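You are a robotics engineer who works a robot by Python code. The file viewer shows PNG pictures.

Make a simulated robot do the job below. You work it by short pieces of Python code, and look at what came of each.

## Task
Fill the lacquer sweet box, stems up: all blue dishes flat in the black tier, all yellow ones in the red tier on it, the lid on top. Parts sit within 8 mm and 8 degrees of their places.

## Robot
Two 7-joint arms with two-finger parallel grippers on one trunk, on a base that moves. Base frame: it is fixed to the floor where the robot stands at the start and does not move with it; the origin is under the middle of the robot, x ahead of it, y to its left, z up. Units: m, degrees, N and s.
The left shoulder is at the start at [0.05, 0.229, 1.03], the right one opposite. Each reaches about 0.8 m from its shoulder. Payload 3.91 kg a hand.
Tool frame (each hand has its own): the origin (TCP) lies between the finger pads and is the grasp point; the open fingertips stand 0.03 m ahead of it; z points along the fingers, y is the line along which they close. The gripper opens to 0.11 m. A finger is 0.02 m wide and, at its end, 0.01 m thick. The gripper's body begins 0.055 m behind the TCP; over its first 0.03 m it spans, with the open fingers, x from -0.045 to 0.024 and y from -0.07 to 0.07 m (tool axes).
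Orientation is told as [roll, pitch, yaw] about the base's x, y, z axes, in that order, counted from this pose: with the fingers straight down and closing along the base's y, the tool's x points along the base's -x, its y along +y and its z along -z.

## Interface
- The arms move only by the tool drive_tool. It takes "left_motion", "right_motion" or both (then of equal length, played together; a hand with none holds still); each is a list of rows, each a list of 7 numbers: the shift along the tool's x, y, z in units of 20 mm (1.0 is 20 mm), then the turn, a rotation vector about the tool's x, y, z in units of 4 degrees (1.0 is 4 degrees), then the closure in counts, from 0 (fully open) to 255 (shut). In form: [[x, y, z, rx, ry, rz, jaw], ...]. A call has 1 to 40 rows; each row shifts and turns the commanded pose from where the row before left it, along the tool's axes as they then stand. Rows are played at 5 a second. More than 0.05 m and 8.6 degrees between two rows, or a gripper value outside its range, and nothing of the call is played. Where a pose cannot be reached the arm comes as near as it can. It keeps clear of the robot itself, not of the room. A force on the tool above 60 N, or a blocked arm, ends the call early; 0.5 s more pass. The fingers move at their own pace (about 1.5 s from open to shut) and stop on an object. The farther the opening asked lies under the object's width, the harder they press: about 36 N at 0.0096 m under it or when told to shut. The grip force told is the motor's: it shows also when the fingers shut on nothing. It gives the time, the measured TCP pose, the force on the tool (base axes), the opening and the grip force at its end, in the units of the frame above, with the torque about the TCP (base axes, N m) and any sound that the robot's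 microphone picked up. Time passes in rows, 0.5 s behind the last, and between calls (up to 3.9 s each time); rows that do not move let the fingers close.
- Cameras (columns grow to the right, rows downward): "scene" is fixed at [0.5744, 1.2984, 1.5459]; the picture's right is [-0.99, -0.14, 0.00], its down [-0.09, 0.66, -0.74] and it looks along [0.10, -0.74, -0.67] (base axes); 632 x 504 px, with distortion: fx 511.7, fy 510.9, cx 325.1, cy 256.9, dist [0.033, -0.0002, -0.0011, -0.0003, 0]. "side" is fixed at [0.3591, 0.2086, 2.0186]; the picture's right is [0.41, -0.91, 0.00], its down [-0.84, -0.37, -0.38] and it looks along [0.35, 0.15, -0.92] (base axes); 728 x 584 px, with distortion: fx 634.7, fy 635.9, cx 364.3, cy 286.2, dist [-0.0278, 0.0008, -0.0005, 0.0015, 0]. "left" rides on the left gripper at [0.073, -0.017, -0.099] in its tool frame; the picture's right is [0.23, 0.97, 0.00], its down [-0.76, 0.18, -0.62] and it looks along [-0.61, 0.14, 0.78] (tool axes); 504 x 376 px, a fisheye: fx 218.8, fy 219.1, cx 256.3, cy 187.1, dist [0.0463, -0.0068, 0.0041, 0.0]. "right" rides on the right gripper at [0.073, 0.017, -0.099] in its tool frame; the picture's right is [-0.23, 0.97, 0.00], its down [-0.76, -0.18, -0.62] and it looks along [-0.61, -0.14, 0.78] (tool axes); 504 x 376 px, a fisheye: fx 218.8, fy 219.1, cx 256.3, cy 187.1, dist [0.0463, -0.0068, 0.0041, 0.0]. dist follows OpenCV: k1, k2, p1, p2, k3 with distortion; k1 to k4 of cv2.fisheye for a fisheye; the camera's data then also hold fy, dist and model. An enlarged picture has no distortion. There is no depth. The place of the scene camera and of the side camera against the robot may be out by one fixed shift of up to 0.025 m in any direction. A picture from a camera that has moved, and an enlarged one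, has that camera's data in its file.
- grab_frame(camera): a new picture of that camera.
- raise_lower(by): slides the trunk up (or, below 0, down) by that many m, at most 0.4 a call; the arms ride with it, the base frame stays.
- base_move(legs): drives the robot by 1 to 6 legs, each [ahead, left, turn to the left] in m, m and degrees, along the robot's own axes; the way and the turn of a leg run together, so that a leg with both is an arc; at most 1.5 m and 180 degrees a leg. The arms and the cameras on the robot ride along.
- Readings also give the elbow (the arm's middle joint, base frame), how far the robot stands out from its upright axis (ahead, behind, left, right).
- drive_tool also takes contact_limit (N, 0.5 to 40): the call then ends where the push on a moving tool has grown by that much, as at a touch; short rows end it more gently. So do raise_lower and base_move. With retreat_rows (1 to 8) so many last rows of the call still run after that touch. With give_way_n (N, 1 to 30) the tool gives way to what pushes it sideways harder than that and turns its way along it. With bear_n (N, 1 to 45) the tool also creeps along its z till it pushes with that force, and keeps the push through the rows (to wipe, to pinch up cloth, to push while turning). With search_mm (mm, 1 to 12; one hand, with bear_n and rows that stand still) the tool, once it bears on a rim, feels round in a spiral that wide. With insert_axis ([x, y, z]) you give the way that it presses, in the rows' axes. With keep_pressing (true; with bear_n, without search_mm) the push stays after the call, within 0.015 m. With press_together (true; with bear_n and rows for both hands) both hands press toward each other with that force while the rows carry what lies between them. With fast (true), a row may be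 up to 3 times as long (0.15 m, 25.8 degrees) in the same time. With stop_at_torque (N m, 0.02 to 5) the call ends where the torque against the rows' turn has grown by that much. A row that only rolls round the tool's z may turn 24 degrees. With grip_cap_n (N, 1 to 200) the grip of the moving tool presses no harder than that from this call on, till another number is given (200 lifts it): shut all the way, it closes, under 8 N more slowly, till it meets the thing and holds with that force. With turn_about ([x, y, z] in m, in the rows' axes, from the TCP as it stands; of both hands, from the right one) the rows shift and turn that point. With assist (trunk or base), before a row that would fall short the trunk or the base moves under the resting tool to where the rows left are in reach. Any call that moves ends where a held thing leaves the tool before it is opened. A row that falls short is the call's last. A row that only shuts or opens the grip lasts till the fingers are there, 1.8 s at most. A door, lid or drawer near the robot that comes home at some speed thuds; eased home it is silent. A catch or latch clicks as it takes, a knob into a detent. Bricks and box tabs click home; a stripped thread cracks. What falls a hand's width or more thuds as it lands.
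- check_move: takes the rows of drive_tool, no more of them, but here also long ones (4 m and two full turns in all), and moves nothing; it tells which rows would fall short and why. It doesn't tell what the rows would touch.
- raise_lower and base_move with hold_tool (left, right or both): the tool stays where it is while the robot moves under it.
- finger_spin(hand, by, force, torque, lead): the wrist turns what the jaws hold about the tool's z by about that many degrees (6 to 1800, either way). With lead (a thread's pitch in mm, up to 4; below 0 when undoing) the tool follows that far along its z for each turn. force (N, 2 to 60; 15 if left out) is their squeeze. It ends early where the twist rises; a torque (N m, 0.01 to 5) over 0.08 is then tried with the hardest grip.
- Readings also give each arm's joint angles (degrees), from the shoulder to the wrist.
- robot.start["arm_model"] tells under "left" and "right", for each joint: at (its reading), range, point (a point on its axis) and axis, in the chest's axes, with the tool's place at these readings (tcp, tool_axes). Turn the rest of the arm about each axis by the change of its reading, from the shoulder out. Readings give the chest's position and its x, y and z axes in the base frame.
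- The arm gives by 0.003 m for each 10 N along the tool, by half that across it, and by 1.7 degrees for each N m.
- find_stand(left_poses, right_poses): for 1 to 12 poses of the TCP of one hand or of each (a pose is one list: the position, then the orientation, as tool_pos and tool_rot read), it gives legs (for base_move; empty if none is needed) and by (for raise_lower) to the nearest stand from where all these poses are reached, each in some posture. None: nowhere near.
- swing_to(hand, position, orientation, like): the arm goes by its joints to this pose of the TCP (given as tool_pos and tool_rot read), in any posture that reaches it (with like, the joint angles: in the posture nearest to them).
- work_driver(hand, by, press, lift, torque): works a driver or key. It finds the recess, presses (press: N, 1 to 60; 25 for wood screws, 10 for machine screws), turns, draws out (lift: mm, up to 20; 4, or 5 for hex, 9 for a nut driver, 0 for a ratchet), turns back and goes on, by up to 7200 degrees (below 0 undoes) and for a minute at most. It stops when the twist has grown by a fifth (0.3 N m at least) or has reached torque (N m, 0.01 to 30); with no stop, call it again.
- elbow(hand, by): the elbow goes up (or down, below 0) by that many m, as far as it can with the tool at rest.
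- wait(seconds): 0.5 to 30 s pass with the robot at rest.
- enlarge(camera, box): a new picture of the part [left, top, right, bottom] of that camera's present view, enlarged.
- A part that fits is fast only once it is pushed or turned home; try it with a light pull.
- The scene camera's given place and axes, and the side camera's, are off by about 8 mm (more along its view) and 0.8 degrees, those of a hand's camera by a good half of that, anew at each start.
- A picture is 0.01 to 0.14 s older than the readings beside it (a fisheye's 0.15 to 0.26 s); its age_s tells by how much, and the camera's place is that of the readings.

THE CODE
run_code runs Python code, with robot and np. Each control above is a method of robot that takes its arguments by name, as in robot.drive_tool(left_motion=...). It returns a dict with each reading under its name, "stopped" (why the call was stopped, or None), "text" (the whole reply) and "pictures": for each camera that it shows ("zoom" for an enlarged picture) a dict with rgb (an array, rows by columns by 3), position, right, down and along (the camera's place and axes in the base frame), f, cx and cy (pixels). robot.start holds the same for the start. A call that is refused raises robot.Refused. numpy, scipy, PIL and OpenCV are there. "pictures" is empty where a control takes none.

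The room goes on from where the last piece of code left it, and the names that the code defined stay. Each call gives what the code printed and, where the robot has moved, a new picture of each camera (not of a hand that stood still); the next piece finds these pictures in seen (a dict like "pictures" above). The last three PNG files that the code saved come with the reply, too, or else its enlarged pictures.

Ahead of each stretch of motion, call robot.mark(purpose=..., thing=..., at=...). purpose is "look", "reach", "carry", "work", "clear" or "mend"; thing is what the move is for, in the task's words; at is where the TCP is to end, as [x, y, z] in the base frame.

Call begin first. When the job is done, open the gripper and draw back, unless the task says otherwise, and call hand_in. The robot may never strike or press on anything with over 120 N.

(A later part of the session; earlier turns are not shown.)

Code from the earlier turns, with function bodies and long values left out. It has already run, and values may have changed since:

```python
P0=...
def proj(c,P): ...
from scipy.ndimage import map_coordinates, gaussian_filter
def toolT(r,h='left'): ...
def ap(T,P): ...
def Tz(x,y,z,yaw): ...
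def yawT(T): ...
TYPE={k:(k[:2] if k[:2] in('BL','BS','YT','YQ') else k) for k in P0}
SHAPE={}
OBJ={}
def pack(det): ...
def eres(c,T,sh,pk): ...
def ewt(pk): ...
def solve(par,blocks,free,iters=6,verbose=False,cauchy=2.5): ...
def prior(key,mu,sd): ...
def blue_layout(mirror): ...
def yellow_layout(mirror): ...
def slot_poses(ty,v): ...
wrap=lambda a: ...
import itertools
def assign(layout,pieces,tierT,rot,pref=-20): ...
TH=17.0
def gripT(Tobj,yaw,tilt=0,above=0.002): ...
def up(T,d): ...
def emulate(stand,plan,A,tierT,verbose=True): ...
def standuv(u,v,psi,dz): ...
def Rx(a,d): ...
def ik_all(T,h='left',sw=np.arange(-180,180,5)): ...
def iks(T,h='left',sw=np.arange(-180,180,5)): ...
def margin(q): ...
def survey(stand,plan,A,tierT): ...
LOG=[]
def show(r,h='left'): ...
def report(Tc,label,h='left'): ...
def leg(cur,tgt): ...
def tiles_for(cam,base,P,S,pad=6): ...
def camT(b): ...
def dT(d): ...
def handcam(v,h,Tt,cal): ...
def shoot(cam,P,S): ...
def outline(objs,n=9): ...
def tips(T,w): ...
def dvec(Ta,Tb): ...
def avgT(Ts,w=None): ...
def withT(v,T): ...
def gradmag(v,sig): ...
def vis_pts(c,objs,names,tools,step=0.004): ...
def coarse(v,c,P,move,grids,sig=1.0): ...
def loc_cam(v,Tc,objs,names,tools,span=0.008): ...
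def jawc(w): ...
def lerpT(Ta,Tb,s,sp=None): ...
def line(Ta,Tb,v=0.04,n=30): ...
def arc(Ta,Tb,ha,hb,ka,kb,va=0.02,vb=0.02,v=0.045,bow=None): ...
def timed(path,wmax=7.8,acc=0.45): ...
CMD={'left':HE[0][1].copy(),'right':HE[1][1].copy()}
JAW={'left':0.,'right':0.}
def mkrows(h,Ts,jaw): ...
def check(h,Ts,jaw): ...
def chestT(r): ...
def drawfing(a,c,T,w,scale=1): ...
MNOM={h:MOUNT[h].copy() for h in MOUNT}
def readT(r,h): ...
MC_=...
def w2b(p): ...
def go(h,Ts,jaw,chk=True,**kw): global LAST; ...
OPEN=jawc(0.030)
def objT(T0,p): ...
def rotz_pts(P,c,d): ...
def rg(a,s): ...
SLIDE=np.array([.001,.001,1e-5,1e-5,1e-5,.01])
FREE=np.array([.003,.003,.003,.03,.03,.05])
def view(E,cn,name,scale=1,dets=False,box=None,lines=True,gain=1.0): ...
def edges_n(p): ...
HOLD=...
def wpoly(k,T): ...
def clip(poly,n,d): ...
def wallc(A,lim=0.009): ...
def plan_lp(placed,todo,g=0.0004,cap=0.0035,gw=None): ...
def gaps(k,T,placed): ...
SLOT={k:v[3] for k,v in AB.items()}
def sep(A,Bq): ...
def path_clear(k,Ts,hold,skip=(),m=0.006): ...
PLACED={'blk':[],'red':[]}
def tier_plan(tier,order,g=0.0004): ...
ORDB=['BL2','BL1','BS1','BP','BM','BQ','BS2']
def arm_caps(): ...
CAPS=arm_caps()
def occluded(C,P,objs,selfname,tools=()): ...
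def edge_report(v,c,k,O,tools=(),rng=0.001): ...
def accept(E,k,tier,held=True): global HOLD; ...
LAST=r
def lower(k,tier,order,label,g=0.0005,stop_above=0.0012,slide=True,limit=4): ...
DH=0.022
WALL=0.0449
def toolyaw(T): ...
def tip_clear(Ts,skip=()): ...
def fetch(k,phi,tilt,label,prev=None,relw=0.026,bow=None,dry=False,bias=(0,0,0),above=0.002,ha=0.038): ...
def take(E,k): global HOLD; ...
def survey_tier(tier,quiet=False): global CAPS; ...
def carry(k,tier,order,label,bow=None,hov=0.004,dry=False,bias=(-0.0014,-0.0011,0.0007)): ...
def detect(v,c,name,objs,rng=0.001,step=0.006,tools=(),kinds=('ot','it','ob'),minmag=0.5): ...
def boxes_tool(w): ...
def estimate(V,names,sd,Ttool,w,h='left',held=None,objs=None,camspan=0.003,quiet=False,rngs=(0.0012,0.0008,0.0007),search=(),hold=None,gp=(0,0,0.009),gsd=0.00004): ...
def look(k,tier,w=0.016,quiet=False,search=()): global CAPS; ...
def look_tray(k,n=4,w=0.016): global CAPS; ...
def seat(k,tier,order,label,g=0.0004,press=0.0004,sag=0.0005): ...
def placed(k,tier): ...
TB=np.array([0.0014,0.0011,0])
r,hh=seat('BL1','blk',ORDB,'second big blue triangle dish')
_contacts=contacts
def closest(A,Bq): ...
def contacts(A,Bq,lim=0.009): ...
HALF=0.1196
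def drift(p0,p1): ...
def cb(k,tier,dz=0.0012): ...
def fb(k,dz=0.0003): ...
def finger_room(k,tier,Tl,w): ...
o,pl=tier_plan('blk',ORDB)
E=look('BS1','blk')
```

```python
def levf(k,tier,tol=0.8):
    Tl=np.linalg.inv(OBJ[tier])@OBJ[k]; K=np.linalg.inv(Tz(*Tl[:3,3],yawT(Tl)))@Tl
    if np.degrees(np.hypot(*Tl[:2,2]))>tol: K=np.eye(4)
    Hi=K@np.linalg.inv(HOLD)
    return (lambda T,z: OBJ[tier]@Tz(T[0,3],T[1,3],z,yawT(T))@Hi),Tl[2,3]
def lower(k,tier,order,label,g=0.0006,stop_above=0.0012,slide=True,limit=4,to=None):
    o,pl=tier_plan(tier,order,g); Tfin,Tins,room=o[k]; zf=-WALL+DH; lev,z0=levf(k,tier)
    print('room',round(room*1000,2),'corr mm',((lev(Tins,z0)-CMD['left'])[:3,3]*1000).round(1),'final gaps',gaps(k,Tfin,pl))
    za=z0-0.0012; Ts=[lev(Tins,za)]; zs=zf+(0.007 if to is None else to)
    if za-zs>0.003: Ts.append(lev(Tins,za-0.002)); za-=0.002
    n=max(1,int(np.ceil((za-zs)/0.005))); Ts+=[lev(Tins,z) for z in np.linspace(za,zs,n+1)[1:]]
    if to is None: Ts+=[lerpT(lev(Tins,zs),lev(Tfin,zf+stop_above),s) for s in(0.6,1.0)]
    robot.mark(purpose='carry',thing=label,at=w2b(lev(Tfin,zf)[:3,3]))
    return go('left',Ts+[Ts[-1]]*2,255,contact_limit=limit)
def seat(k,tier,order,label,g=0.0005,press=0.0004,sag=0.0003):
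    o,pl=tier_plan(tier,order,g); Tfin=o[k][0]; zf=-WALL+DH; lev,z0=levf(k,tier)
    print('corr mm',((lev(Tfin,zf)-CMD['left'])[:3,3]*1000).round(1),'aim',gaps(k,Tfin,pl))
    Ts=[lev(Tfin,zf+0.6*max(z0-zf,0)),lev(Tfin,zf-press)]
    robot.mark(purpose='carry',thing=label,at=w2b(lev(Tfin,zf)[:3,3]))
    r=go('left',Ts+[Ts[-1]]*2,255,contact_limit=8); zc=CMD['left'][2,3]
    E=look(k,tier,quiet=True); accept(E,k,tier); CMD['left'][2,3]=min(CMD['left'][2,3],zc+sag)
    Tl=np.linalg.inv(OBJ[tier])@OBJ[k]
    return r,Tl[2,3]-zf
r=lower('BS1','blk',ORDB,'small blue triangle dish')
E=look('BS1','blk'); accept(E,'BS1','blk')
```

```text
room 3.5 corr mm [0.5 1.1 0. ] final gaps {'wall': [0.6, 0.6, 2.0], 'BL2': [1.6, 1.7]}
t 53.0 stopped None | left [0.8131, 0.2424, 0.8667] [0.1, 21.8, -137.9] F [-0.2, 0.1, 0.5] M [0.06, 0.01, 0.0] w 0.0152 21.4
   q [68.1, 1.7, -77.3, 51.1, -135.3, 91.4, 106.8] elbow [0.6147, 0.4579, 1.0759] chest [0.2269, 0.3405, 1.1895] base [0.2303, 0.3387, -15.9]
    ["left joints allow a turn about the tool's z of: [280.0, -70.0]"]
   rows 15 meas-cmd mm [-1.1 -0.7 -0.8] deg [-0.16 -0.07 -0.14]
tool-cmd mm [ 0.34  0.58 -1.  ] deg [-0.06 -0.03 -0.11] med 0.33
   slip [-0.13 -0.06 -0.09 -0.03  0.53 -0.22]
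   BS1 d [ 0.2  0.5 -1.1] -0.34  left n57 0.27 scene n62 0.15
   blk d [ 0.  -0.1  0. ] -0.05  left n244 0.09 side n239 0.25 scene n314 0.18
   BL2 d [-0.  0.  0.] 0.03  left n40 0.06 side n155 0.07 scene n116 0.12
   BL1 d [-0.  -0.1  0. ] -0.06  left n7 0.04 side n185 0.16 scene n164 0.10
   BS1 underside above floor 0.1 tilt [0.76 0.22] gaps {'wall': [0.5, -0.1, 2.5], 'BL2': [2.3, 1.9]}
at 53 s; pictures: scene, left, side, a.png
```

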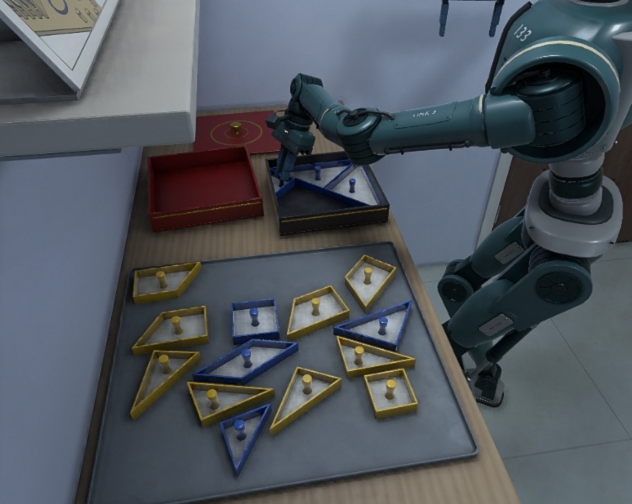

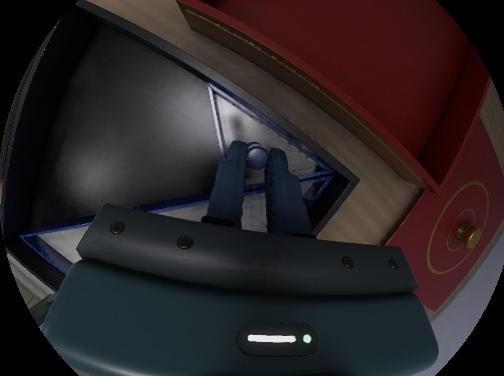

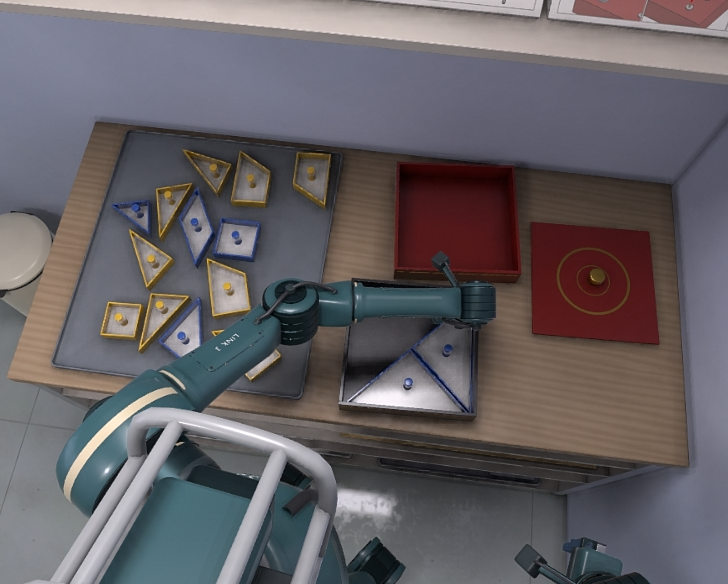

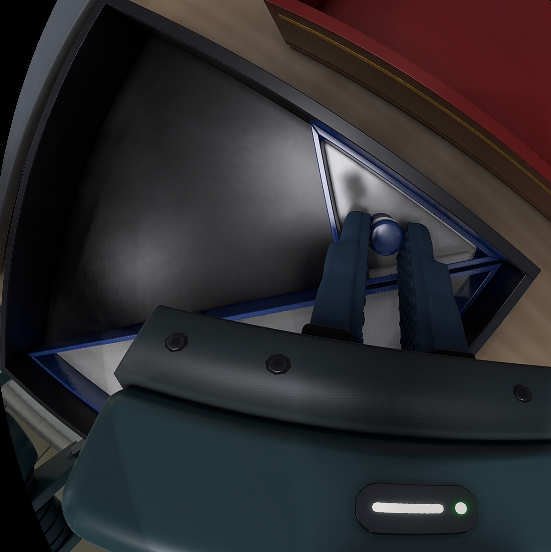

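```python
placed('BS1','blk')
r=fetch('BP',188,0,'blue parallelogram dish',prev='small blue triangle dish',relw=0.024,bias=fb('BP'))
E=look_tray('BP'); take(E,'BP'); survey_tier('blk')
assert 0.013<r['left_gripper_width']<0.017
r=carry('BP','blk',ORDB,'blue parallelogram dish',bias=cb('BP','blk',0.0008))
E=look('BP','blk'); accept(E,'BP','blk')
```

```text
BP rows 19 tip clear (0.0221, 'BP')
t 53.6 stopped None | left [0.8131, 0.2425, 0.8668] [0.1, 21.8, -137.7] F [-0.4, -0.2, 0.1] M [-0.02, 0.01, -0.01] w 0.024 0.0
   q [68.1, 1.6, -77.3, 51.0, -135.3, 91.5, 107.0] elbow [0.616, 0.4557, 1.0794] chest [0.2269, 0.3405, 1.1895] base [0.2303, 0.3387, -15.9]
    ["left joints allow a turn about the tool's z of: [280.0, -70.0]"]
   rows 1 meas-cmd mm [-1.5 -1.2  0.3] deg [-0.1  -0.04  0.17]
t 58.7 stopped None | left [0.7739, 0.7921, 0.8604] [0.2, -0.3, -154.9] F [-0.5, 0.3, 0.5] M [0.0, 0.03, -0.01] w 0.015 21.9
   q [46.9, 77.2, -62.1, 71.0, -93.6, 73.7, 33.2] elbow [0.4869, 0.8136, 1.1356] chest [0.2269, 0.3405, 1.1895] base [0.2303, 0.3387, -15.9]
    ["left joints allow a turn about the tool's z of: [200.0, -130.0]"]
   rows 21 meas-cmd mm [-3.4  1.1  1.8] deg [-0.31  0.19  0.1 ]
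tool-cmd mm [-4.13 -0.13  2.  ] deg [-0.19  0.06  0.08] med 0.25
   BP d [-1.5  2.8 -0. ] 0.20  left n91 0.07 side n68 0.06 scene n146 0.10
   YT2 d [-0.   0.1  0. ] 0.02  left n94 0.10 side n23 0.01 scene n149 0.04
   YT1 d [-0.  0.  0.] 0.05  left n41 0.03 side n64 0.02 scene n168 0.07
   BS2 d [-0.  0.  0.] -0.06  left n127 0.09 side n16 0.06 scene n115 0.03
   YQ1 d [-0.1  0.  -0. ] 0.00  left n122 0.05 side n180 0.04 scene n111 0.08
in hand [ 1.14 -0.24 34.34]
   blk d [-0.   0.1  0. ] 0.05  side n496 0.19 scene n477 0.18
   BL2 d [-0.   0.1 -0. ] 0.03  side n279 0.08 scene n205 0.07
   BL1 d [ 0. -0. -0.] 0.07  side n187 0.26 scene n226 0.14
   BS1 d [-0.2  0.2  0.4] 0.40  side n136 0.04 scene n93 0.12
     BL2 z 0.3 {'wall': [2.9, 1.5, 0.5, 0.6], 'BL1': [3.2, 3.8], 'BS1': [2.2, 2.3]}
     BL1 z 0.2 {'wall': [0.3, -0.3, 2.7, 1.7], 'BL2': [3.2, 3.8]}
     BS1 z 0.4 {'wall': [0.3, 0.4, 2.7], 'BL2': [2.2, 2.3]}
BP room {'BP': 3.5, 'BM': 1.96, 'BQ': 1.96, 'BS2': 1.96} rows 17 clear (0.0227, 'blk')
t 62.6 stopped None | left [0.6585, 0.3484, 0.9136] [-0.2, -0.1, 177.1] F [0.8, 0.6, -1.0] M [0.03, 0.02, 0.01] w 0.015 22.3
   q [61.2, 36.1, -71.6, 109.3, -111.5, 97.9, 81.2] elbow [0.6054, 0.6428, 1.0689] chest [0.228, 0.3402, 1.1908] base [0.2303, 0.3387, -15.9]
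    ["left joints allow a turn about the tool's z of: [250.0, -100.0]"]
   rows 19 meas-cmd mm [ 0.8 -0.2 -3.2] deg [ 0.32  0.03 -0.03]
tool-cmd mm [ 3.16  3.47 -1.41] deg [0.05 0.02 0.07] med 0.43
   slip [-0.02  0.01 -0.05 -0.01  0.3   0.22]
   BP d [ 3.2  3.5 -1.5] 0.30  left n94 0.13 side n6 0.59 scene n14 0.80
   blk d [-0.2 -0.2  0. ] -0.04  left n186 0.26 side n353 0.30 scene n233 0.15
   BL2 d [-0.  0. -0.] -0.02  left n220 0.07 side n279 0.11 scene n90 0.12
   BL1 d [-0.   0.2 -0. ] 0.13  left n138 0.10 side n143 0.11
   BS1 d [ 0.1  0.  -0. ] 0.06  left n22 0.50 side n136 0.06 scene n66 0.08
   BP underside above floor 48.2 tilt [-0.22  0.15] gaps {'wall': [1.7, 2.2], 'BL1': [5.7, 5.8]}
at 63 s; pictures: scene, left, side, a.png
```

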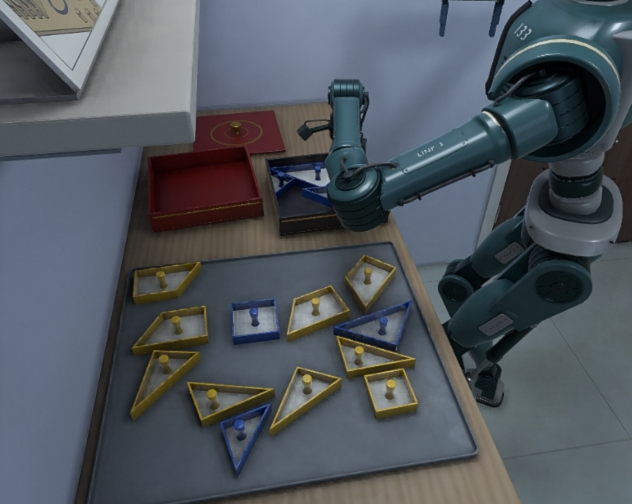

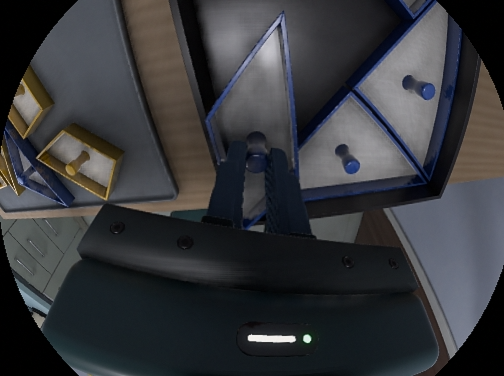

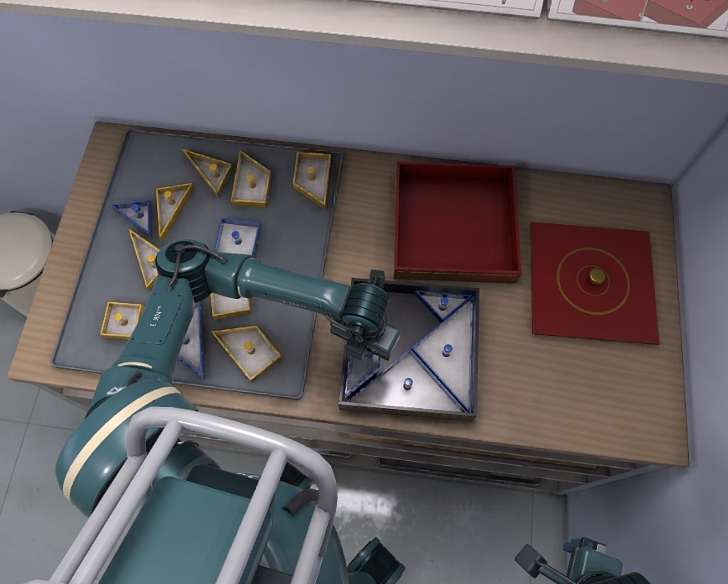

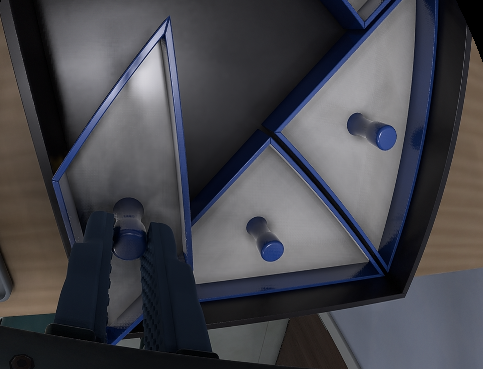

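```python
view(E,'left','a.png',1.3,False,gain=1.6); view(E,'side','b.png',1.4,False,gain=1.3)
for k in E['names']: print(k,edge_report(E['V']['left'],withT(E['V']['left'],E['Tc']),k,E['O'],[(E['Tt'],.016)]))
```

```text
BP  it0[f+0.0 n20 g11] -0.07 it1[f-0.3 n5 g6] -0.23 ot1[f-0.3 n6 g7] -0.03 it2[f-0.6 n6 g5] -0.07 ot2[f-0.6 n4 g9] +0.04 it3[f-0.1 n26 g10] -0.02 ot3[f-0.1 n26 g8] -0.09
blk  it0[f-1.3 n53 g4] -0.08 ot0[f-1.3 n50 g10] +0.26 it3[f-1.1 n40 g2] +0.47 ot3[f-1.1 n44 g10] +0.37
BL2  it0[f+0.1 n41 g9] -0.01 ot0[f+0.1 n41 g11] +0.01 it1[f-1.1 n53 g4] +0.32 ot1[f-1.1 n52 g8] -0.19 it2[f+0.5 n23 g1] -1.14 ot2[f+0.5 n29 g11] -0.02
BL1  ot0[f+0.5 n18 g9] -0.13 it1[f-0.9 n40 g3] -0.18 ot1[f-0.9 n39 g7] -0.06 ot2[f-0.1 n41 g12] -0.04
BS1  it0[f-0.5 n6 g11] -0.02 ot0[f-0.5 n7 g10] -0.50 it2[f+0.6 n4 g8] -0.85 ot2[f+0.6 n5 g8] -0.88
at 63 s; pictures: a.png, b.png
```

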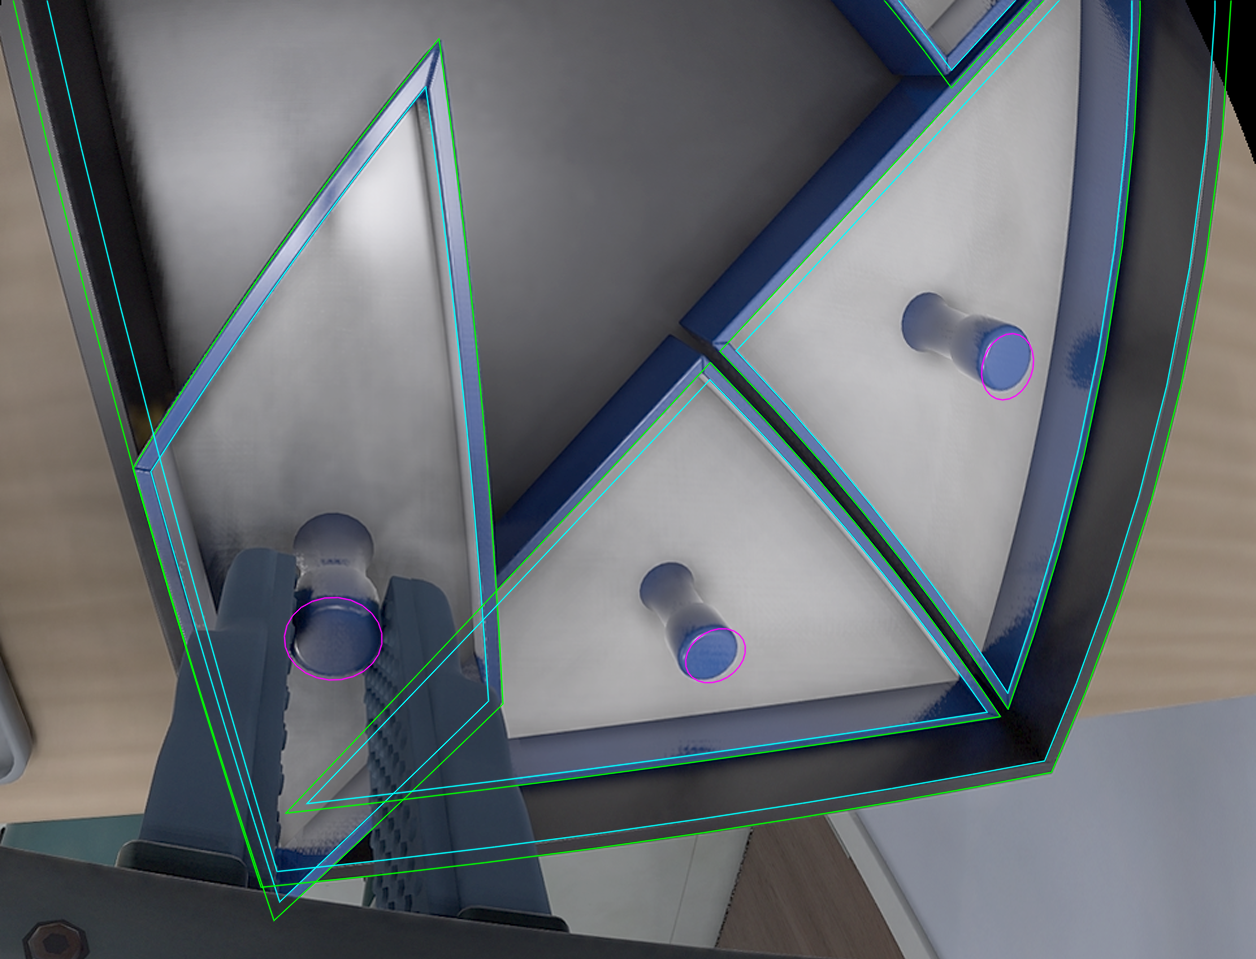

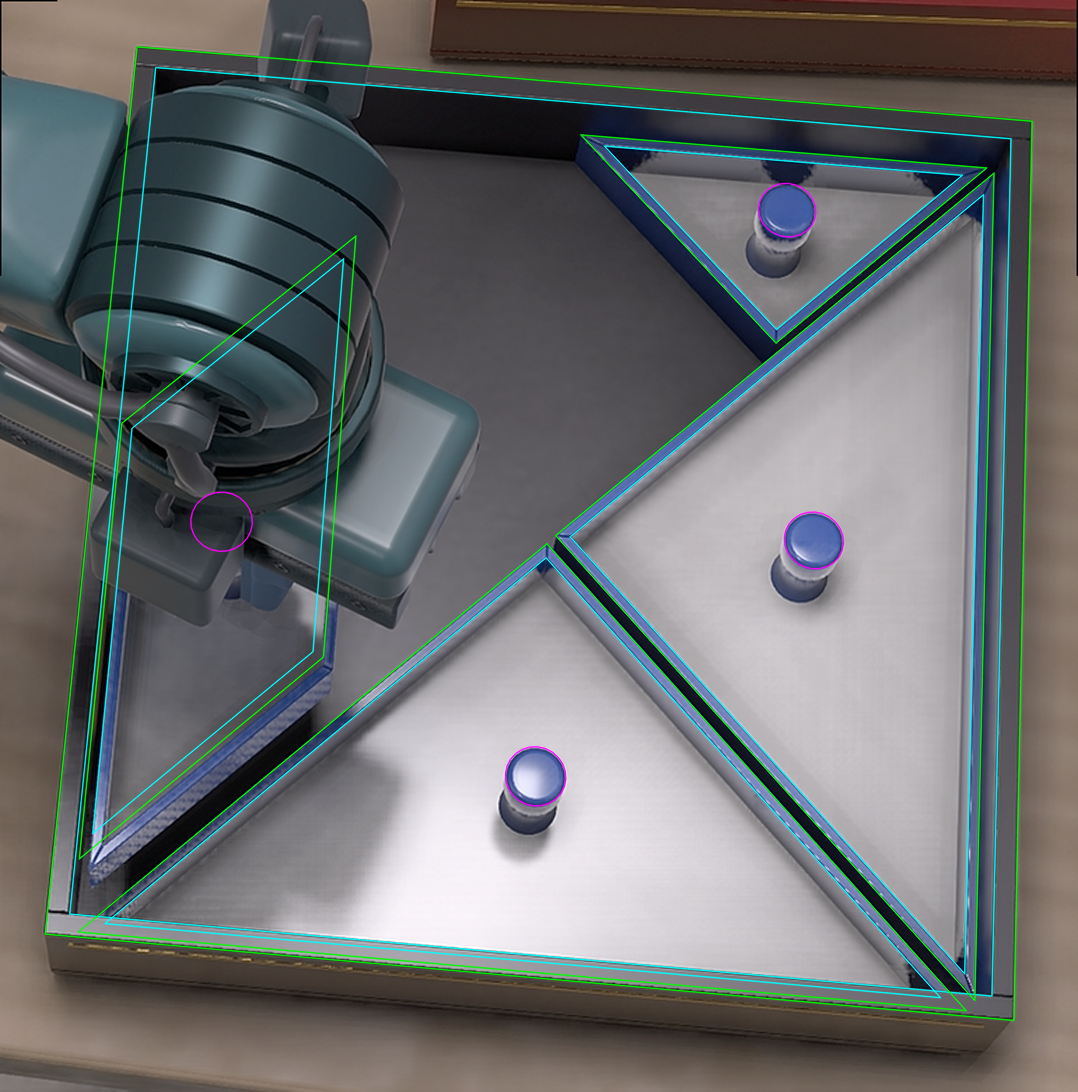

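```python
def woff(p): return np.array([-0.00085-0.0057*(p[1]-0.23),0.0006-0.0025*(p[1]-0.23),0.00035])
def start_pose(h,v=None):
    m=toolT(LAST,h)
    if v is not None: m=avgT([m,camT(v)@np.linalg.inv(MNOM[h])])
    m[:3,3]+=woff(m[:3,3]); T=avgT([m,CMD[h]]); T[:3,3]=m[:3,3]; return T
def cam_search(v,Tt,O,stat,w,h='left',span=0.003):
    Tc=Tt@MC_[h]; c=withT(v,Tc); tools=[(Tt,w)]; P=vis_pts(c,O,stat,tools); gm=gradmag(v,1.5)
    G=np.array(list(itertools.product(rg(span,.0006),rg(span,.0006),rg(span,.001)))); sc=[]
    for d in G:
        uv=proj(c,P-d); sc.append(map_coordinates(gm,[uv[:,1],uv[:,0]],order=1,mode='constant').mean())
    cand=[]
    for i in np.argsort(sc)[::-1]:
        if all(np.linalg.norm(G[i]-q)>0.0019 for q in cand): cand.append(G[i])
        if len(cand)==3: break
    best=None
    for d in cand+[np.zeros(3)]:
        T=Tc.copy(); T[:3,3]+=d
        for rng in(0.0012,0.0008):
            c=withT(v,T); B=[prior('d',0,[.002]*3+[.003]*3)]; PK={}
            for k in stat:
                pk=pack(detect(v,c,k,O,rng,0.008,tools,kinds=('ot','it')))
                if not pk: continue
                PK[k]=pk; px=np.concatenate([a[:,6] for a in pk.values()]); wt=ewt(pk)/np.hypot(0.3,0.08*px)*(0.5 if TYPE[k]=='tier' else 1)
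                B.append((['d'],lambda d,k=k,pk=pk,wt=wt,T=T:eres(withT(v,T@dT(d)),O[k],SHAPE[TYPE[k]],pk)*wt,True))
            par={'d':np.zeros(6)}; solve(par,B,['d'],iters=4); T=T@dT(par['d'])
        s=0
        for k,pk in PK.items():
            px=np.concatenate([a[:,6] for a in pk.values()]); s+=(ewt(pk)*np.exp(-0.5*(eres(withT(v,T),O[k],SHAPE[TYPE[k]],pk)/px/0.35)**2)).sum()
        if best is None or s>best[0]: best=(s,T)
    return best[1]@np.linalg.inv(MC_[h])
def finish(E,Ts,h='left'):
    e=(E['Tt']-Ts)[:3,3]*1000; E['ok']=np.linalg.norm(e)<2.8
    print('   vision-cmd',((E['Tt']-CMD[h])[:3,3]*1000).round(1),'vision-reading',e.round(1),'' if E['ok'] else 'CHECK'); return E
def look(k,tier,w=0.016,quiet=False,search=(),V=None,rest=None):
    global CAPS
    CAPS=arm_caps(); O=dict(OBJ); O[k]=CMD['left']@HOLD
    nm=[k,tier]+[m for m in PLACED[tier] if m!=k]; Pn=outline({m:O[m] for m in nm})
    V=V or {'left':shoot('left',Pn,3),'side':shoot('side',Pn,5),'scene':shoot('scene',Pn,5)}
    Ts=start_pose('left',V['left']); O[k]=Ts@HOLD; Tt=cam_search(V['left'],Ts,O,nm[1:],w); O[k]=Tt@HOLD
    sd={m:SLIDE for m in nm}; sd[k]=FREE
    E=finish(estimate(V,nm,sd,Tt,w,held=k,objs=O,quiet=quiet,hold=HOLD,camspan=0,search=search),Ts); view(E,'left','a.png',0.7,gain=1.4); return E
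def look_tray(k,n=4,w=0.016,held=True,quiet=False):
    global CAPS
    CAPS=arm_caps()
    rest=[m for m in P0 if m!=k and m not in PLACED['blk']+PLACED['red']]; cam=(CMD['left']@MC_['left'])[:3,3]
    rest=sorted(rest,key=lambda m:np.linalg.norm((OBJ[m][:3,3]-cam)[:2]))[:n]; nm=[k]+rest; Pn=outline({m:OBJ[m] for m in nm})
    V={'left':shoot('left',Pn,3),'side':shoot('side',Pn,5),'scene':shoot('scene',Pn,5)}; sd={m:SLIDE for m in nm}
    Ts=start_pose('left',V['left']); Tt=cam_search(V['left'],Ts,OBJ,rest if held else nm,w)
    if held: sd[k]=np.array([.003,.003,.00005,.001,.001,.05])
    E=finish(estimate(V,nm,sd,Tt,w,held=k if held else None,camspan=0,quiet=quiet),Ts); view(E,'left','a.png',0.7,gain=1.4); return E
import inspect
_coarse=coarse
def coarse(v,c,P,move,grids,sig=1.0):
    if len(grids)==3 and len(grids[0])==1: return 0,np.zeros(3)
    return _coarse(v,c,P,move,grids,sig)
CMD['left']=LOG[-1][1].copy()
E=look('BP','blk',V=E['V']); accept(E,'BP','blk')
```

```text
tool-cmd mm [0.09 0.01 0.27] deg [ 0.08 -0.01 -0.02] med 0.33
   slip [ 0.07 -0.02 -0.01  0.18 -0.1  -0.16]
   BP d [0.  0.1 0.3] -0.18  left n93 0.09 side n54 0.19 scene n15 0.37
   blk d [0.  0.2 0. ] 0.01  left n235 0.09 side n351 0.21 scene n233 0.19
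   BL2 d [ 0. -0.  0.] -0.04  left n243 0.08 side n279 0.09 scene n92 0.13
   BL1 d [ 0. -0. -0.] -0.02  left n153 0.03 side n135 0.10
   BS1 d [-0.1  0.1 -0. ] -0.12  left n16 0.04 side n135 0.06 scene n93 0.14
   vision-cmd [ 1.9 -0.4 -3.8] vision-reading [ 0.9 -0.9  0. ] 
   BP underside above floor 45.8 tilt [-0.06  0.1 ] gaps {'wall': [6.5, 5.1, 5.2], 'BL1': [2.1, 1.9]}
at 63 s; pictures: a.png
```

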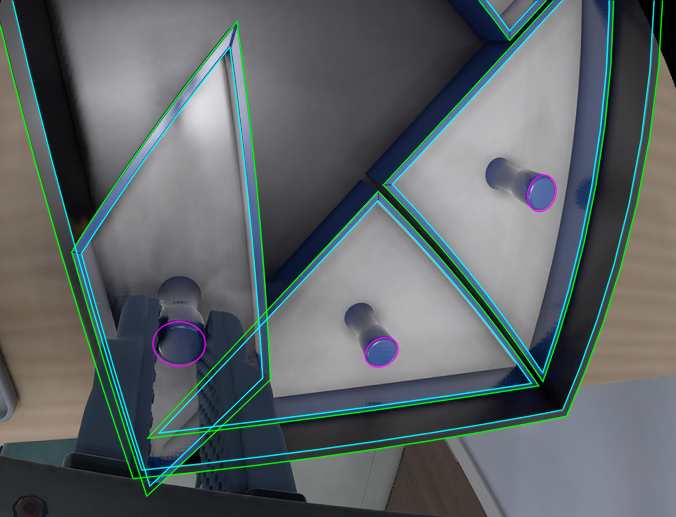

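```python
r=lower('BP','blk',ORDB,'blue parallelogram dish')
E=look('BP','blk'); accept(E,'BP','blk')
o,pl=tier_plan('blk',ORDB); print({m:round(float(v[2])*1000,2) for m,v in o.items()})
```

```text
room 3.5 corr mm [0.2 1.7 0. ] final gaps {'wall': [0.6, 0.9, 0.8], 'BL1': [1.0, 0.7]}
t 65.6 stopped None | left [0.6519, 0.3505, 0.8703] [-0.2, -0.1, 177.1] F [-0.5, 1.0, -1.6] M [0.02, 0.0, -0.02] w 0.015 22.3
   q [57.1, 36.0, -74.4, 107.6, -116.4, 93.3, 80.4] elbow [0.6009, 0.6446, 1.053] chest [0.2281, 0.3402, 1.1908] base [0.2303, 0.3387, -15.9]
    ["left joints allow a turn about the tool's z of: [260.0, -110.0]"]
   rows 14 meas-cmd mm [-0.7  0.3  1.9] deg [0.15 0.01 0.06]
tool-cmd mm [0.13 0.04 0.03] deg [ 0.01  0.01 -0.03] med 0.39
   slip [-0.05 -0.02  0.01  0.09  0.29  0.13]
   BP d [0.2 0.  0. ] 0.09  left n89 0.15 side n50 0.14 scene n22 0.35
   blk d [ 0.  -0.1  0. ] -0.03  left n169 0.15 side n340 0.20 scene n201 0.19
   BL2 d [ 0.  0. -0.] -0.02  left n214 0.06 side n279 0.11 scene n104 0.15
   BL1 d [ 0.  0. -0.] -0.01  left n204 0.07 side n118 0.21
   BS1 d [ 0.  -0.1  0. ] 0.07  left n4 0.13 side n136 0.04 scene n93 0.12
   vision-cmd [ 0.8 -1.   1.4] vision-reading [ 1.2 -0.7 -0.1] 
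   BP underside above floor 2.6 tilt [-0.21  0.43] gaps {'wall': [0.9, 2.0, 2.3], 'BL1': [0.2, 0.1]}
{'BP': 3.5, 'BM': 1.89, 'BQ': 1.89, 'BS2': 2.03}
at 66 s; pictures: scene, left, side, a.png
```

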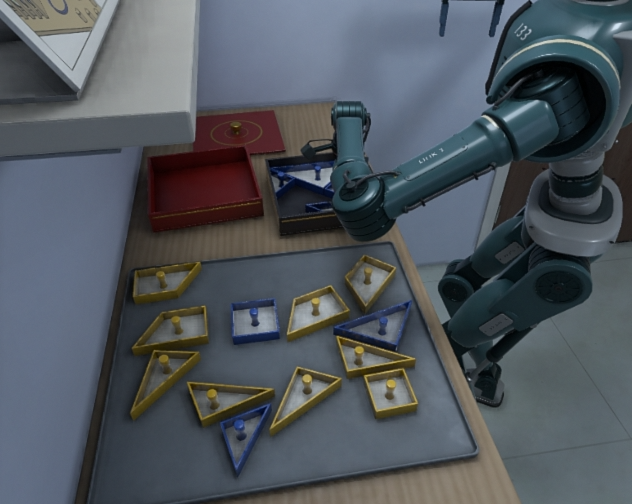

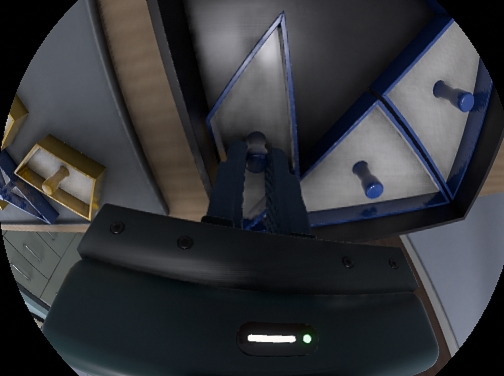

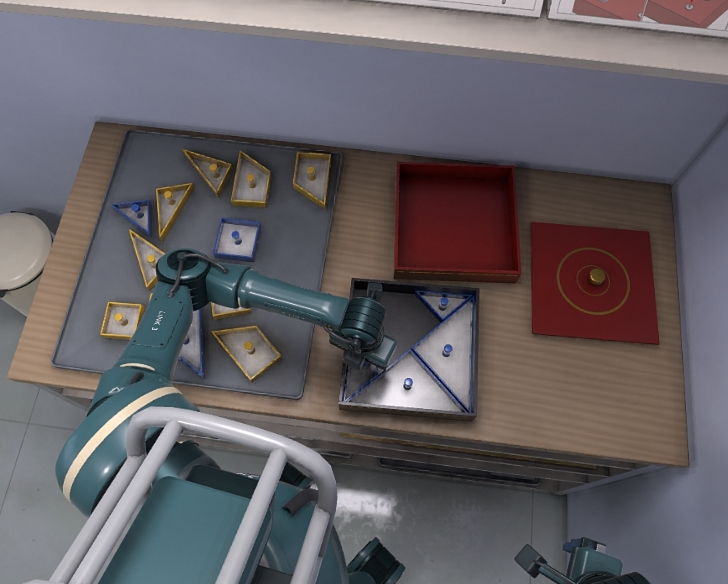

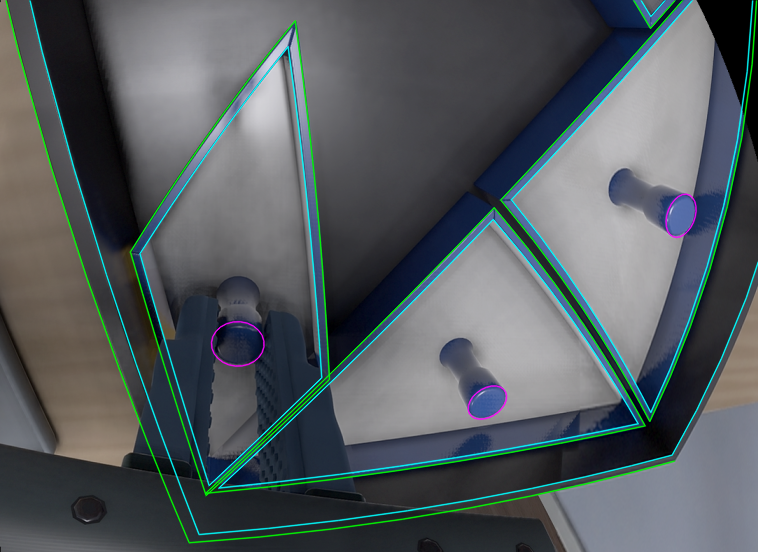

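```python
r,hh=seat('BP','blk',ORDB,'blue parallelogram dish')
def roundtrip(k,phi,tilt,tier,bow=None,bow2=None,T0=None):
    T0=CMD['left'] if T0 is None else T0; G=gripT(OBJ[k],TH+phi,tilt); dz=T0[2,3]+0.038-(G[2,3]+0.03)
    A=timed(arc(T0,G,0.038,0.03,0.03,max(dz,0)+0.03,bow=bow)); Hd=np.linalg.inv(G)@OBJ[k]
    Tt=up(OBJ[tier]@SLOT[k],DH+0.006)@np.linalg.inv(Hd); Bp=timed(arc(G,Tt,0.042,0.022,Tt[2,3]-G[2,3]+0.005,0.02,bow=bow2))
    Ts=A[1::2]+[G]+Bp[1::2]+[Tt,up(Tt,-0.052)]
    global HOLD
    old=HOLD; HOLD=Hd; fr=finger_room(k,tier,SLOT[k],0.024); HOLD=old
    print(k,phi,tilt,'place yaw',round(toolyaw(Tt)),'fingers',[float(a) for a in fr],check('left',Ts,200)[:200])
for phi,tilt in((160,0),(175,-12),(190,-15)): roundtrip('BM',phi,tilt,'blk')
```

```text
corr mm [-0.8  1.  -2.6] aim {'wall': [0.5, 0.9, 0.8], 'BL1': [1.0, 0.6]}
t 66.6 stopped None | left [0.6519, 0.3508, 0.867] [-0.1, -0.1, 177.1] F [0.6, -0.3, -0.6] M [-0.06, 0.0, -0.01] w 0.015 21.7
   q [56.7, 36.4, -74.5, 107.7, -116.5, 92.8, 80.3] elbow [0.5955, 0.646, 1.0536] chest [0.228, 0.3401, 1.1908] base [0.2303, 0.3387, -15.9]
    ["left joints allow a turn about the tool's z of: [260.0, -110.0]"]
   rows 4 meas-cmd mm [-0.6  0.6  0.2] deg [0.1  0.05 0.22]
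   vision-cmd [0.5 0.7 0.4] vision-reading [ 0.6 -1.   0.3] 
   BP underside above floor 0.1 tilt [-0.11  0.6 ] gaps {'wall': [1.1, 0.3, 0.5], 'BL1': [1.6, 1.6]}
BM 160 0 place yaw 102 fingers [10.9, 125.6] every row is in reach
BM 175 -12 place yaw 117 fingers [4.7, 118.7] every row is in reach
BM 190 -15 place yaw 132 fingers [4.5, 114.1] every row is in reach
at 67 s; pictures: scene, side, a.png
```

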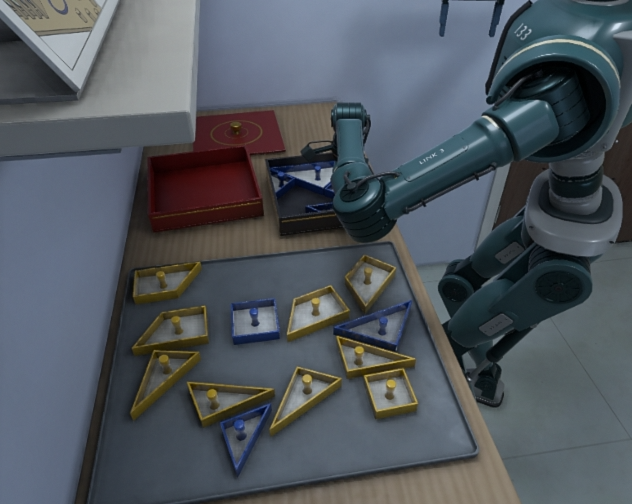

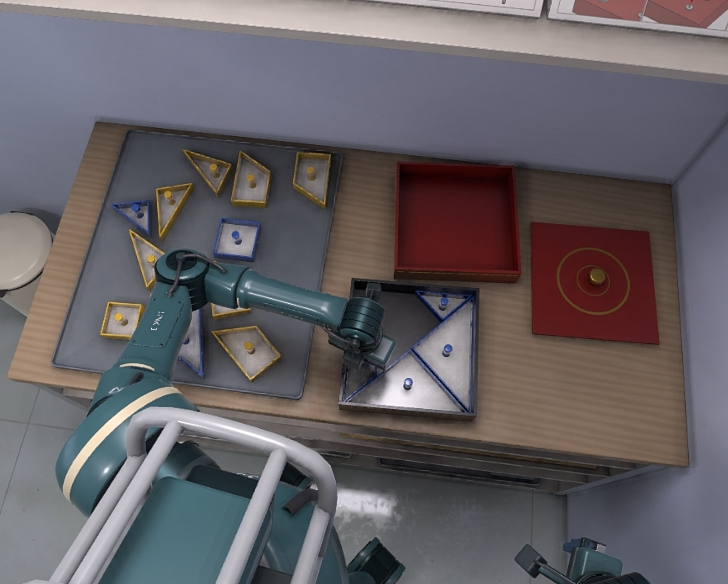

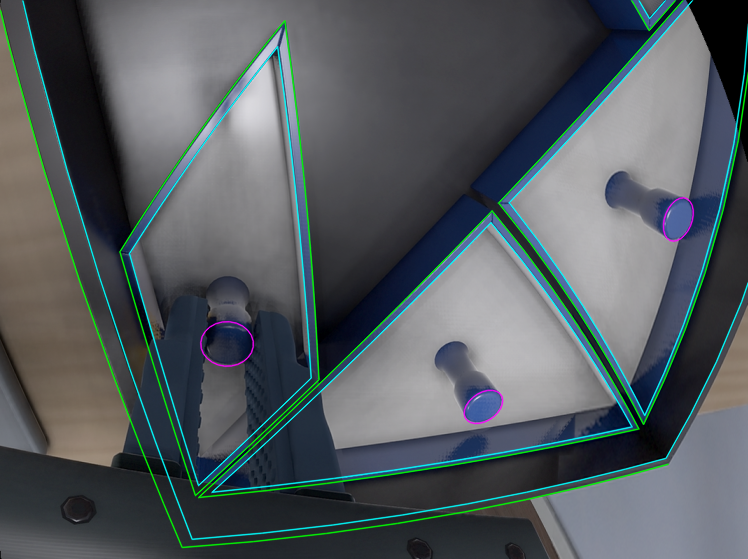

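```python
_show=show
def show(r,h='left'):
    print('t',r['clock'],'stop',r['stopped'],'F',r[h+'_force'],'M',r[h+'_moment'],'w',r[h+'_gripper_width'],r[h+'_grasp_force'],'q',np.round(r[h+'_joint angles']).astype(int).tolist(),'chest z',r['chest position'][2])
    extra=[l for l in r['text'].split('\n') if not any(l.startswith(a) for a in('left_','right_','clock','trunk tr','robot x','stands out','chest ','left joints','right joints'))]
    if extra: print('   ',extra)
def go(h,Ts,jaw,chk=True,**kw):
    global LAST
    rows=mkrows(h,Ts,jaw)
    if chk:
        t=robot.check_move(**{h+'_motion':rows})['text']
        if 'short' in t: raise RuntimeError(t)
    r=robot.drive_tool(**{h+'_motion':rows},**kw); LAST=r; JAW[h]=rows[-1][6]
    m=readT(r,h); m[:3,3]+=woff(m[:3,3])
    CMD[h]=Ts[-1].copy() if not r['stopped'] else m
    show(r,h); LOG.append((h,Ts[-1].copy(),m,r['clock'],r['stopped']))
    if r['stopped'] and 'contact_limit' not in kw: raise RuntimeError(r['stopped'])
    return r
def fetch(k,phi,tilt,label,prev=None,relw=0.024,bow=None,above=0.002,ha=0.038,pre=0.020):
    G=gripT(OBJ[k],TH+phi,tilt,above); Gc=up(G,pre); Gc[:3,3]+=fb(k,0); T0=CMD['left']; dz=T0[2,3]+ha-(Gc[2,3]+0.018)
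    Ts=timed(arc(T0,Gc,ha,0.018,0.03,max(dz,0)+0.025,va=0.02,vb=0.014,bow=bow)); tc=tip_clear(Ts[:-1]); assert tc[0]>0.008,tc
    jw=[jawc(relw) if np.linalg.norm((T-T0)[:3,3])<0.03 else OPEN for T in Ts]
    t=check('left',Ts,jw); assert 'short' not in t,t
    if prev:
        robot.mark(purpose='clear',thing=prev,at=w2b(T0[:3,3]))
        go('left',[T0],jawc(relw),chk=False)
    robot.mark(purpose='reach',thing=label,at=w2b(G[:3,3]))
    go('left',Ts+[Gc,Gc],jw+[OPEN,OPEN],chk=False)
    E=look_tray(k,w=0.030,held=False,quiet=True); assert E['ok']
    for m in E['names']: OBJ[m]=E['O'][m]
    CMD['left']=E['Tt'].copy(); G=gripT(OBJ[k],TH+phi,tilt,above); tip=ap(G,[0,0,.03])[0]; G[:3,:3]=CMD['left'][:3,:3]; G[:3,3]=tip-G[:3,2]*0.03
    Ts=[lerpT(CMD['left'],G,s) for s in(0.3,0.75,1)]
    r=go('left',Ts+[G,G],[OPEN]*4+[255],chk=False)
    E=look_tray(k,quiet=True); print('   nudged',dvec(OBJ[k],E['O'][k]).round(1)); take(E,k)
    assert E['ok'] and 0.013<r['left_gripper_width']<0.017
    return E
placed('BP','blk')
E=fetch('BM',160,0,'medium blue triangle dish',prev='blue parallelogram dish')
survey_tier('blk')
o,pl=tier_plan('blk',ORDB); print({m:round(float(v[2])*1000,2) for m,v in o.items()})
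```

```text
t 67.2 stop None F [0.7, -0.2, 1.1] M [-0.04, -0.04, 0.04] w 0.0239 0.0 q [57, 36, -74, 108, -116, 93, 80] chest z 1.1908
t 70.3 stop None F [0.0, -0.1, 0.7] M [0.01, -0.01, 0.01] w 0.03 0.1 q [42, 108, -80, 132, -106, 54, 43] chest z 1.1899
   vision-cmd [ 1.3 -0.9  0.6] vision-reading [ 1.8 -2.7  0.2] CHECK
Traceback (most recent call last):
  File "code54", line 38, in <module>
    E=fetch('BM',160,0,'medium blue triangle dish',prev='blue parallelogram dish')
  File "code54", line 29, in fetch
    E=look_tray(k,w=0.030,held=False,quiet=True); assert E['ok']
                                                         ~^^^^^^
AssertionError
at 70 s; pictures: scene, left, side, a.png
```

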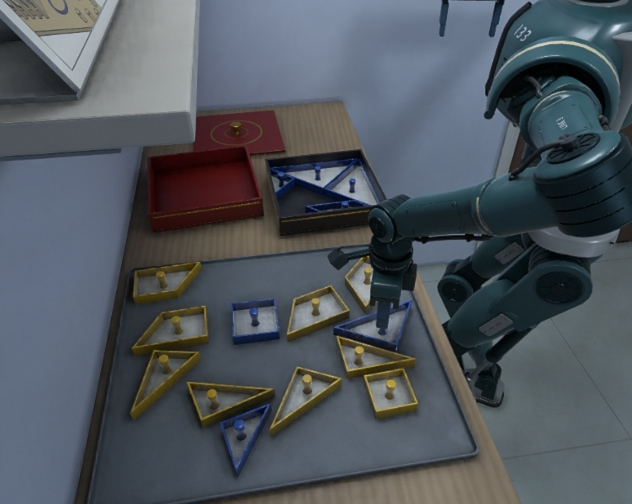

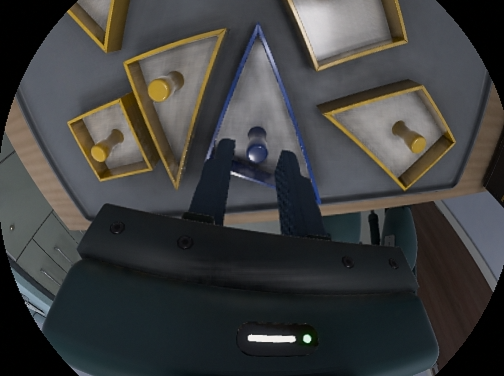

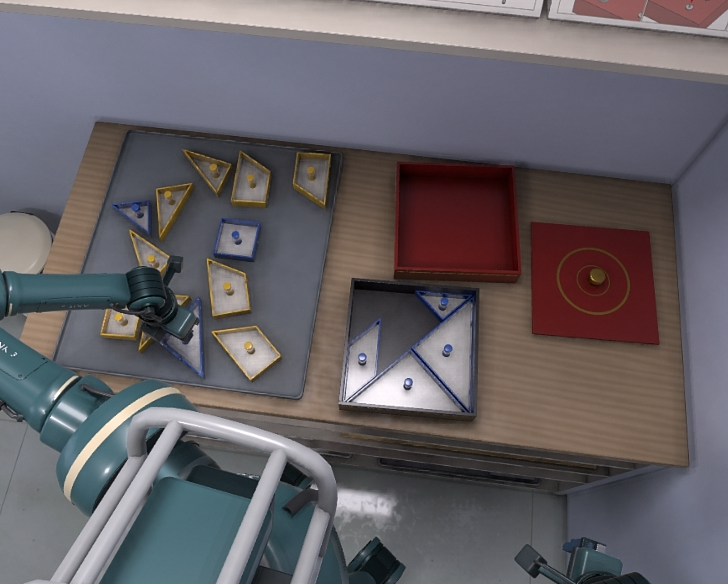

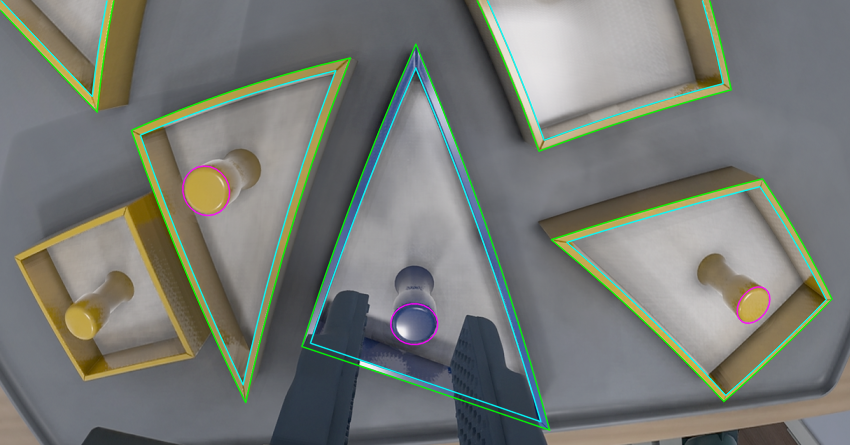

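```python
def woff(p): return np.array([-0.0007-0.0057*(p[1]-0.23)-0.004*(p[0]-0.73),0.0002-0.003*(p[1]-0.23)+0.005*(p[0]-0.73),0.00035])
def finish(E,Ts,h='left'):
    e=(E['Tt']-Ts)[:3,3]*1000; E['ok']=np.linalg.norm(e)<3.3
    print('   vision-cmd',((E['Tt']-CMD[h])[:3,3]*1000).round(1),'vision-reading',e.round(1),'med %.2f'%E['o']['med'],'' if E['ok'] else 'CHECK'); return E
def grab(k,phi,tilt,above=0.002):
    E=look_tray(k,w=0.030,held=False,quiet=True); assert E['ok']
    for m in E['names']: OBJ[m]=E['O'][m]
    CMD['left']=E['Tt'].copy(); G=gripT(OBJ[k],TH+phi,tilt,above); tip=ap(G,[0,0,.03])[0]; G[:3,:3]=CMD['left'][:3,:3]; G[:3,3]=tip-G[:3,2]*0.03
    Ts=[lerpT(CMD['left'],G,s) for s in(0.3,0.75,1)]
    r=go('left',Ts+[G,G],[OPEN]*4+[255],chk=False)
    E=look_tray(k,quiet=True); print('   nudged',dvec(OBJ[k],E['O'][k]).round(1)); take(E,k)
    assert E['ok'] and 0.013<r['left_gripper_width']<0.017
    return E
def fetch(k,phi,tilt,label,prev=None,relw=0.024,bow=None,above=0.002,ha=0.038,pre=0.020):
    G=gripT(OBJ[k],TH+phi,tilt,above); Gc=up(G,pre); Gc[:3,3]+=fb(k,0); T0=CMD['left']; dz=T0[2,3]+ha-(Gc[2,3]+0.018)
    Ts=timed(arc(T0,Gc,ha,0.018,0.03,max(dz,0)+0.025,va=0.02,vb=0.014,bow=bow)); tc=tip_clear(Ts[:-1]); assert tc[0]>0.008,tc
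    jw=[jawc(relw) if np.linalg.norm((T-T0)[:3,3])<0.03 else OPEN for T in Ts]
    t=check('left',Ts,jw); assert 'short' not in t,t
    if prev:
        robot.mark(purpose='clear',thing=prev,at=w2b(T0[:3,3]))
        go('left',[T0],jawc(relw),chk=False)
    robot.mark(purpose='reach',thing=label,at=w2b(G[:3,3]))
    go('left',Ts+[Gc,Gc],jw+[OPEN,OPEN],chk=False)
    return grab(k,phi,tilt,above)
E=grab('BM',160,0)
survey_tier('blk')
carry('BM','blk',ORDB,'medium blue triangle dish',bias=cb('BM','blk',0.0008),hov=0.006,dry=True)
```

```text
vision-cmd [ 1.3 -0.9  0.6] vision-reading [ 0.9 -1.2  0.2] med 0.24 
t 72.2 stop None F [0.3, -0.8, 0.0] M [-0.01, 0.04, 0.01] w 0.0153 23.3 q [40, 106, -82, 131, -110, 52, 46] chest z 1.1898
   vision-cmd [-1.4 -0.4 -0.6] vision-reading [ 0.2 -0.  -0.3] med 0.23 
   nudged [ 0.3  0.  -0.   0.1 -0.1  0. ]
in hand [ 1.34 -0.14 31.46]
   blk d [0.1 0.  0. ] 0.02  side n496 0.19 scene n345 0.19
   BL2 d [-0. -0.  0.] 0.06  side n279 0.09 scene n207 0.07
   BL1 d [-0.1 -0.1  0.2] -0.14  side n190 0.20 scene n130 0.23
   BS1 d [ 0. -0.  0.] 0.01  side n136 0.04 scene n93 0.11
   BP d [-0.2  0.1  0.4] -0.19  side n167 0.18 scene n66 0.27
     BL2 z 0.2 {'wall': [2.9, 1.4, 0.4, 0.6], 'BL1': [3.2, 3.9], 'BS1': [2.2, 2.3]}
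     BL1 z 0.2 {'wall': [0.2, -0.4, 2.7, 1.7], 'BL2': [3.2, 3.9], 'BP': [1.8, 1.7]}
     BS1 z 0.3 {'wall': [0.3, 0.4, 2.7], 'BL2': [2.2, 2.3]}
     BP z 0.4 {'wall': [1.0, 0.2, 0.0], 'BL1': [1.8, 1.7]}
BM room {'BM': 1.46, 'BQ': 1.96, 'BS2': 2.49} rows 15 clear (0.0248, 'blk')
every row is in reach
at 72 s; pictures: scene, left, side, a.png
```

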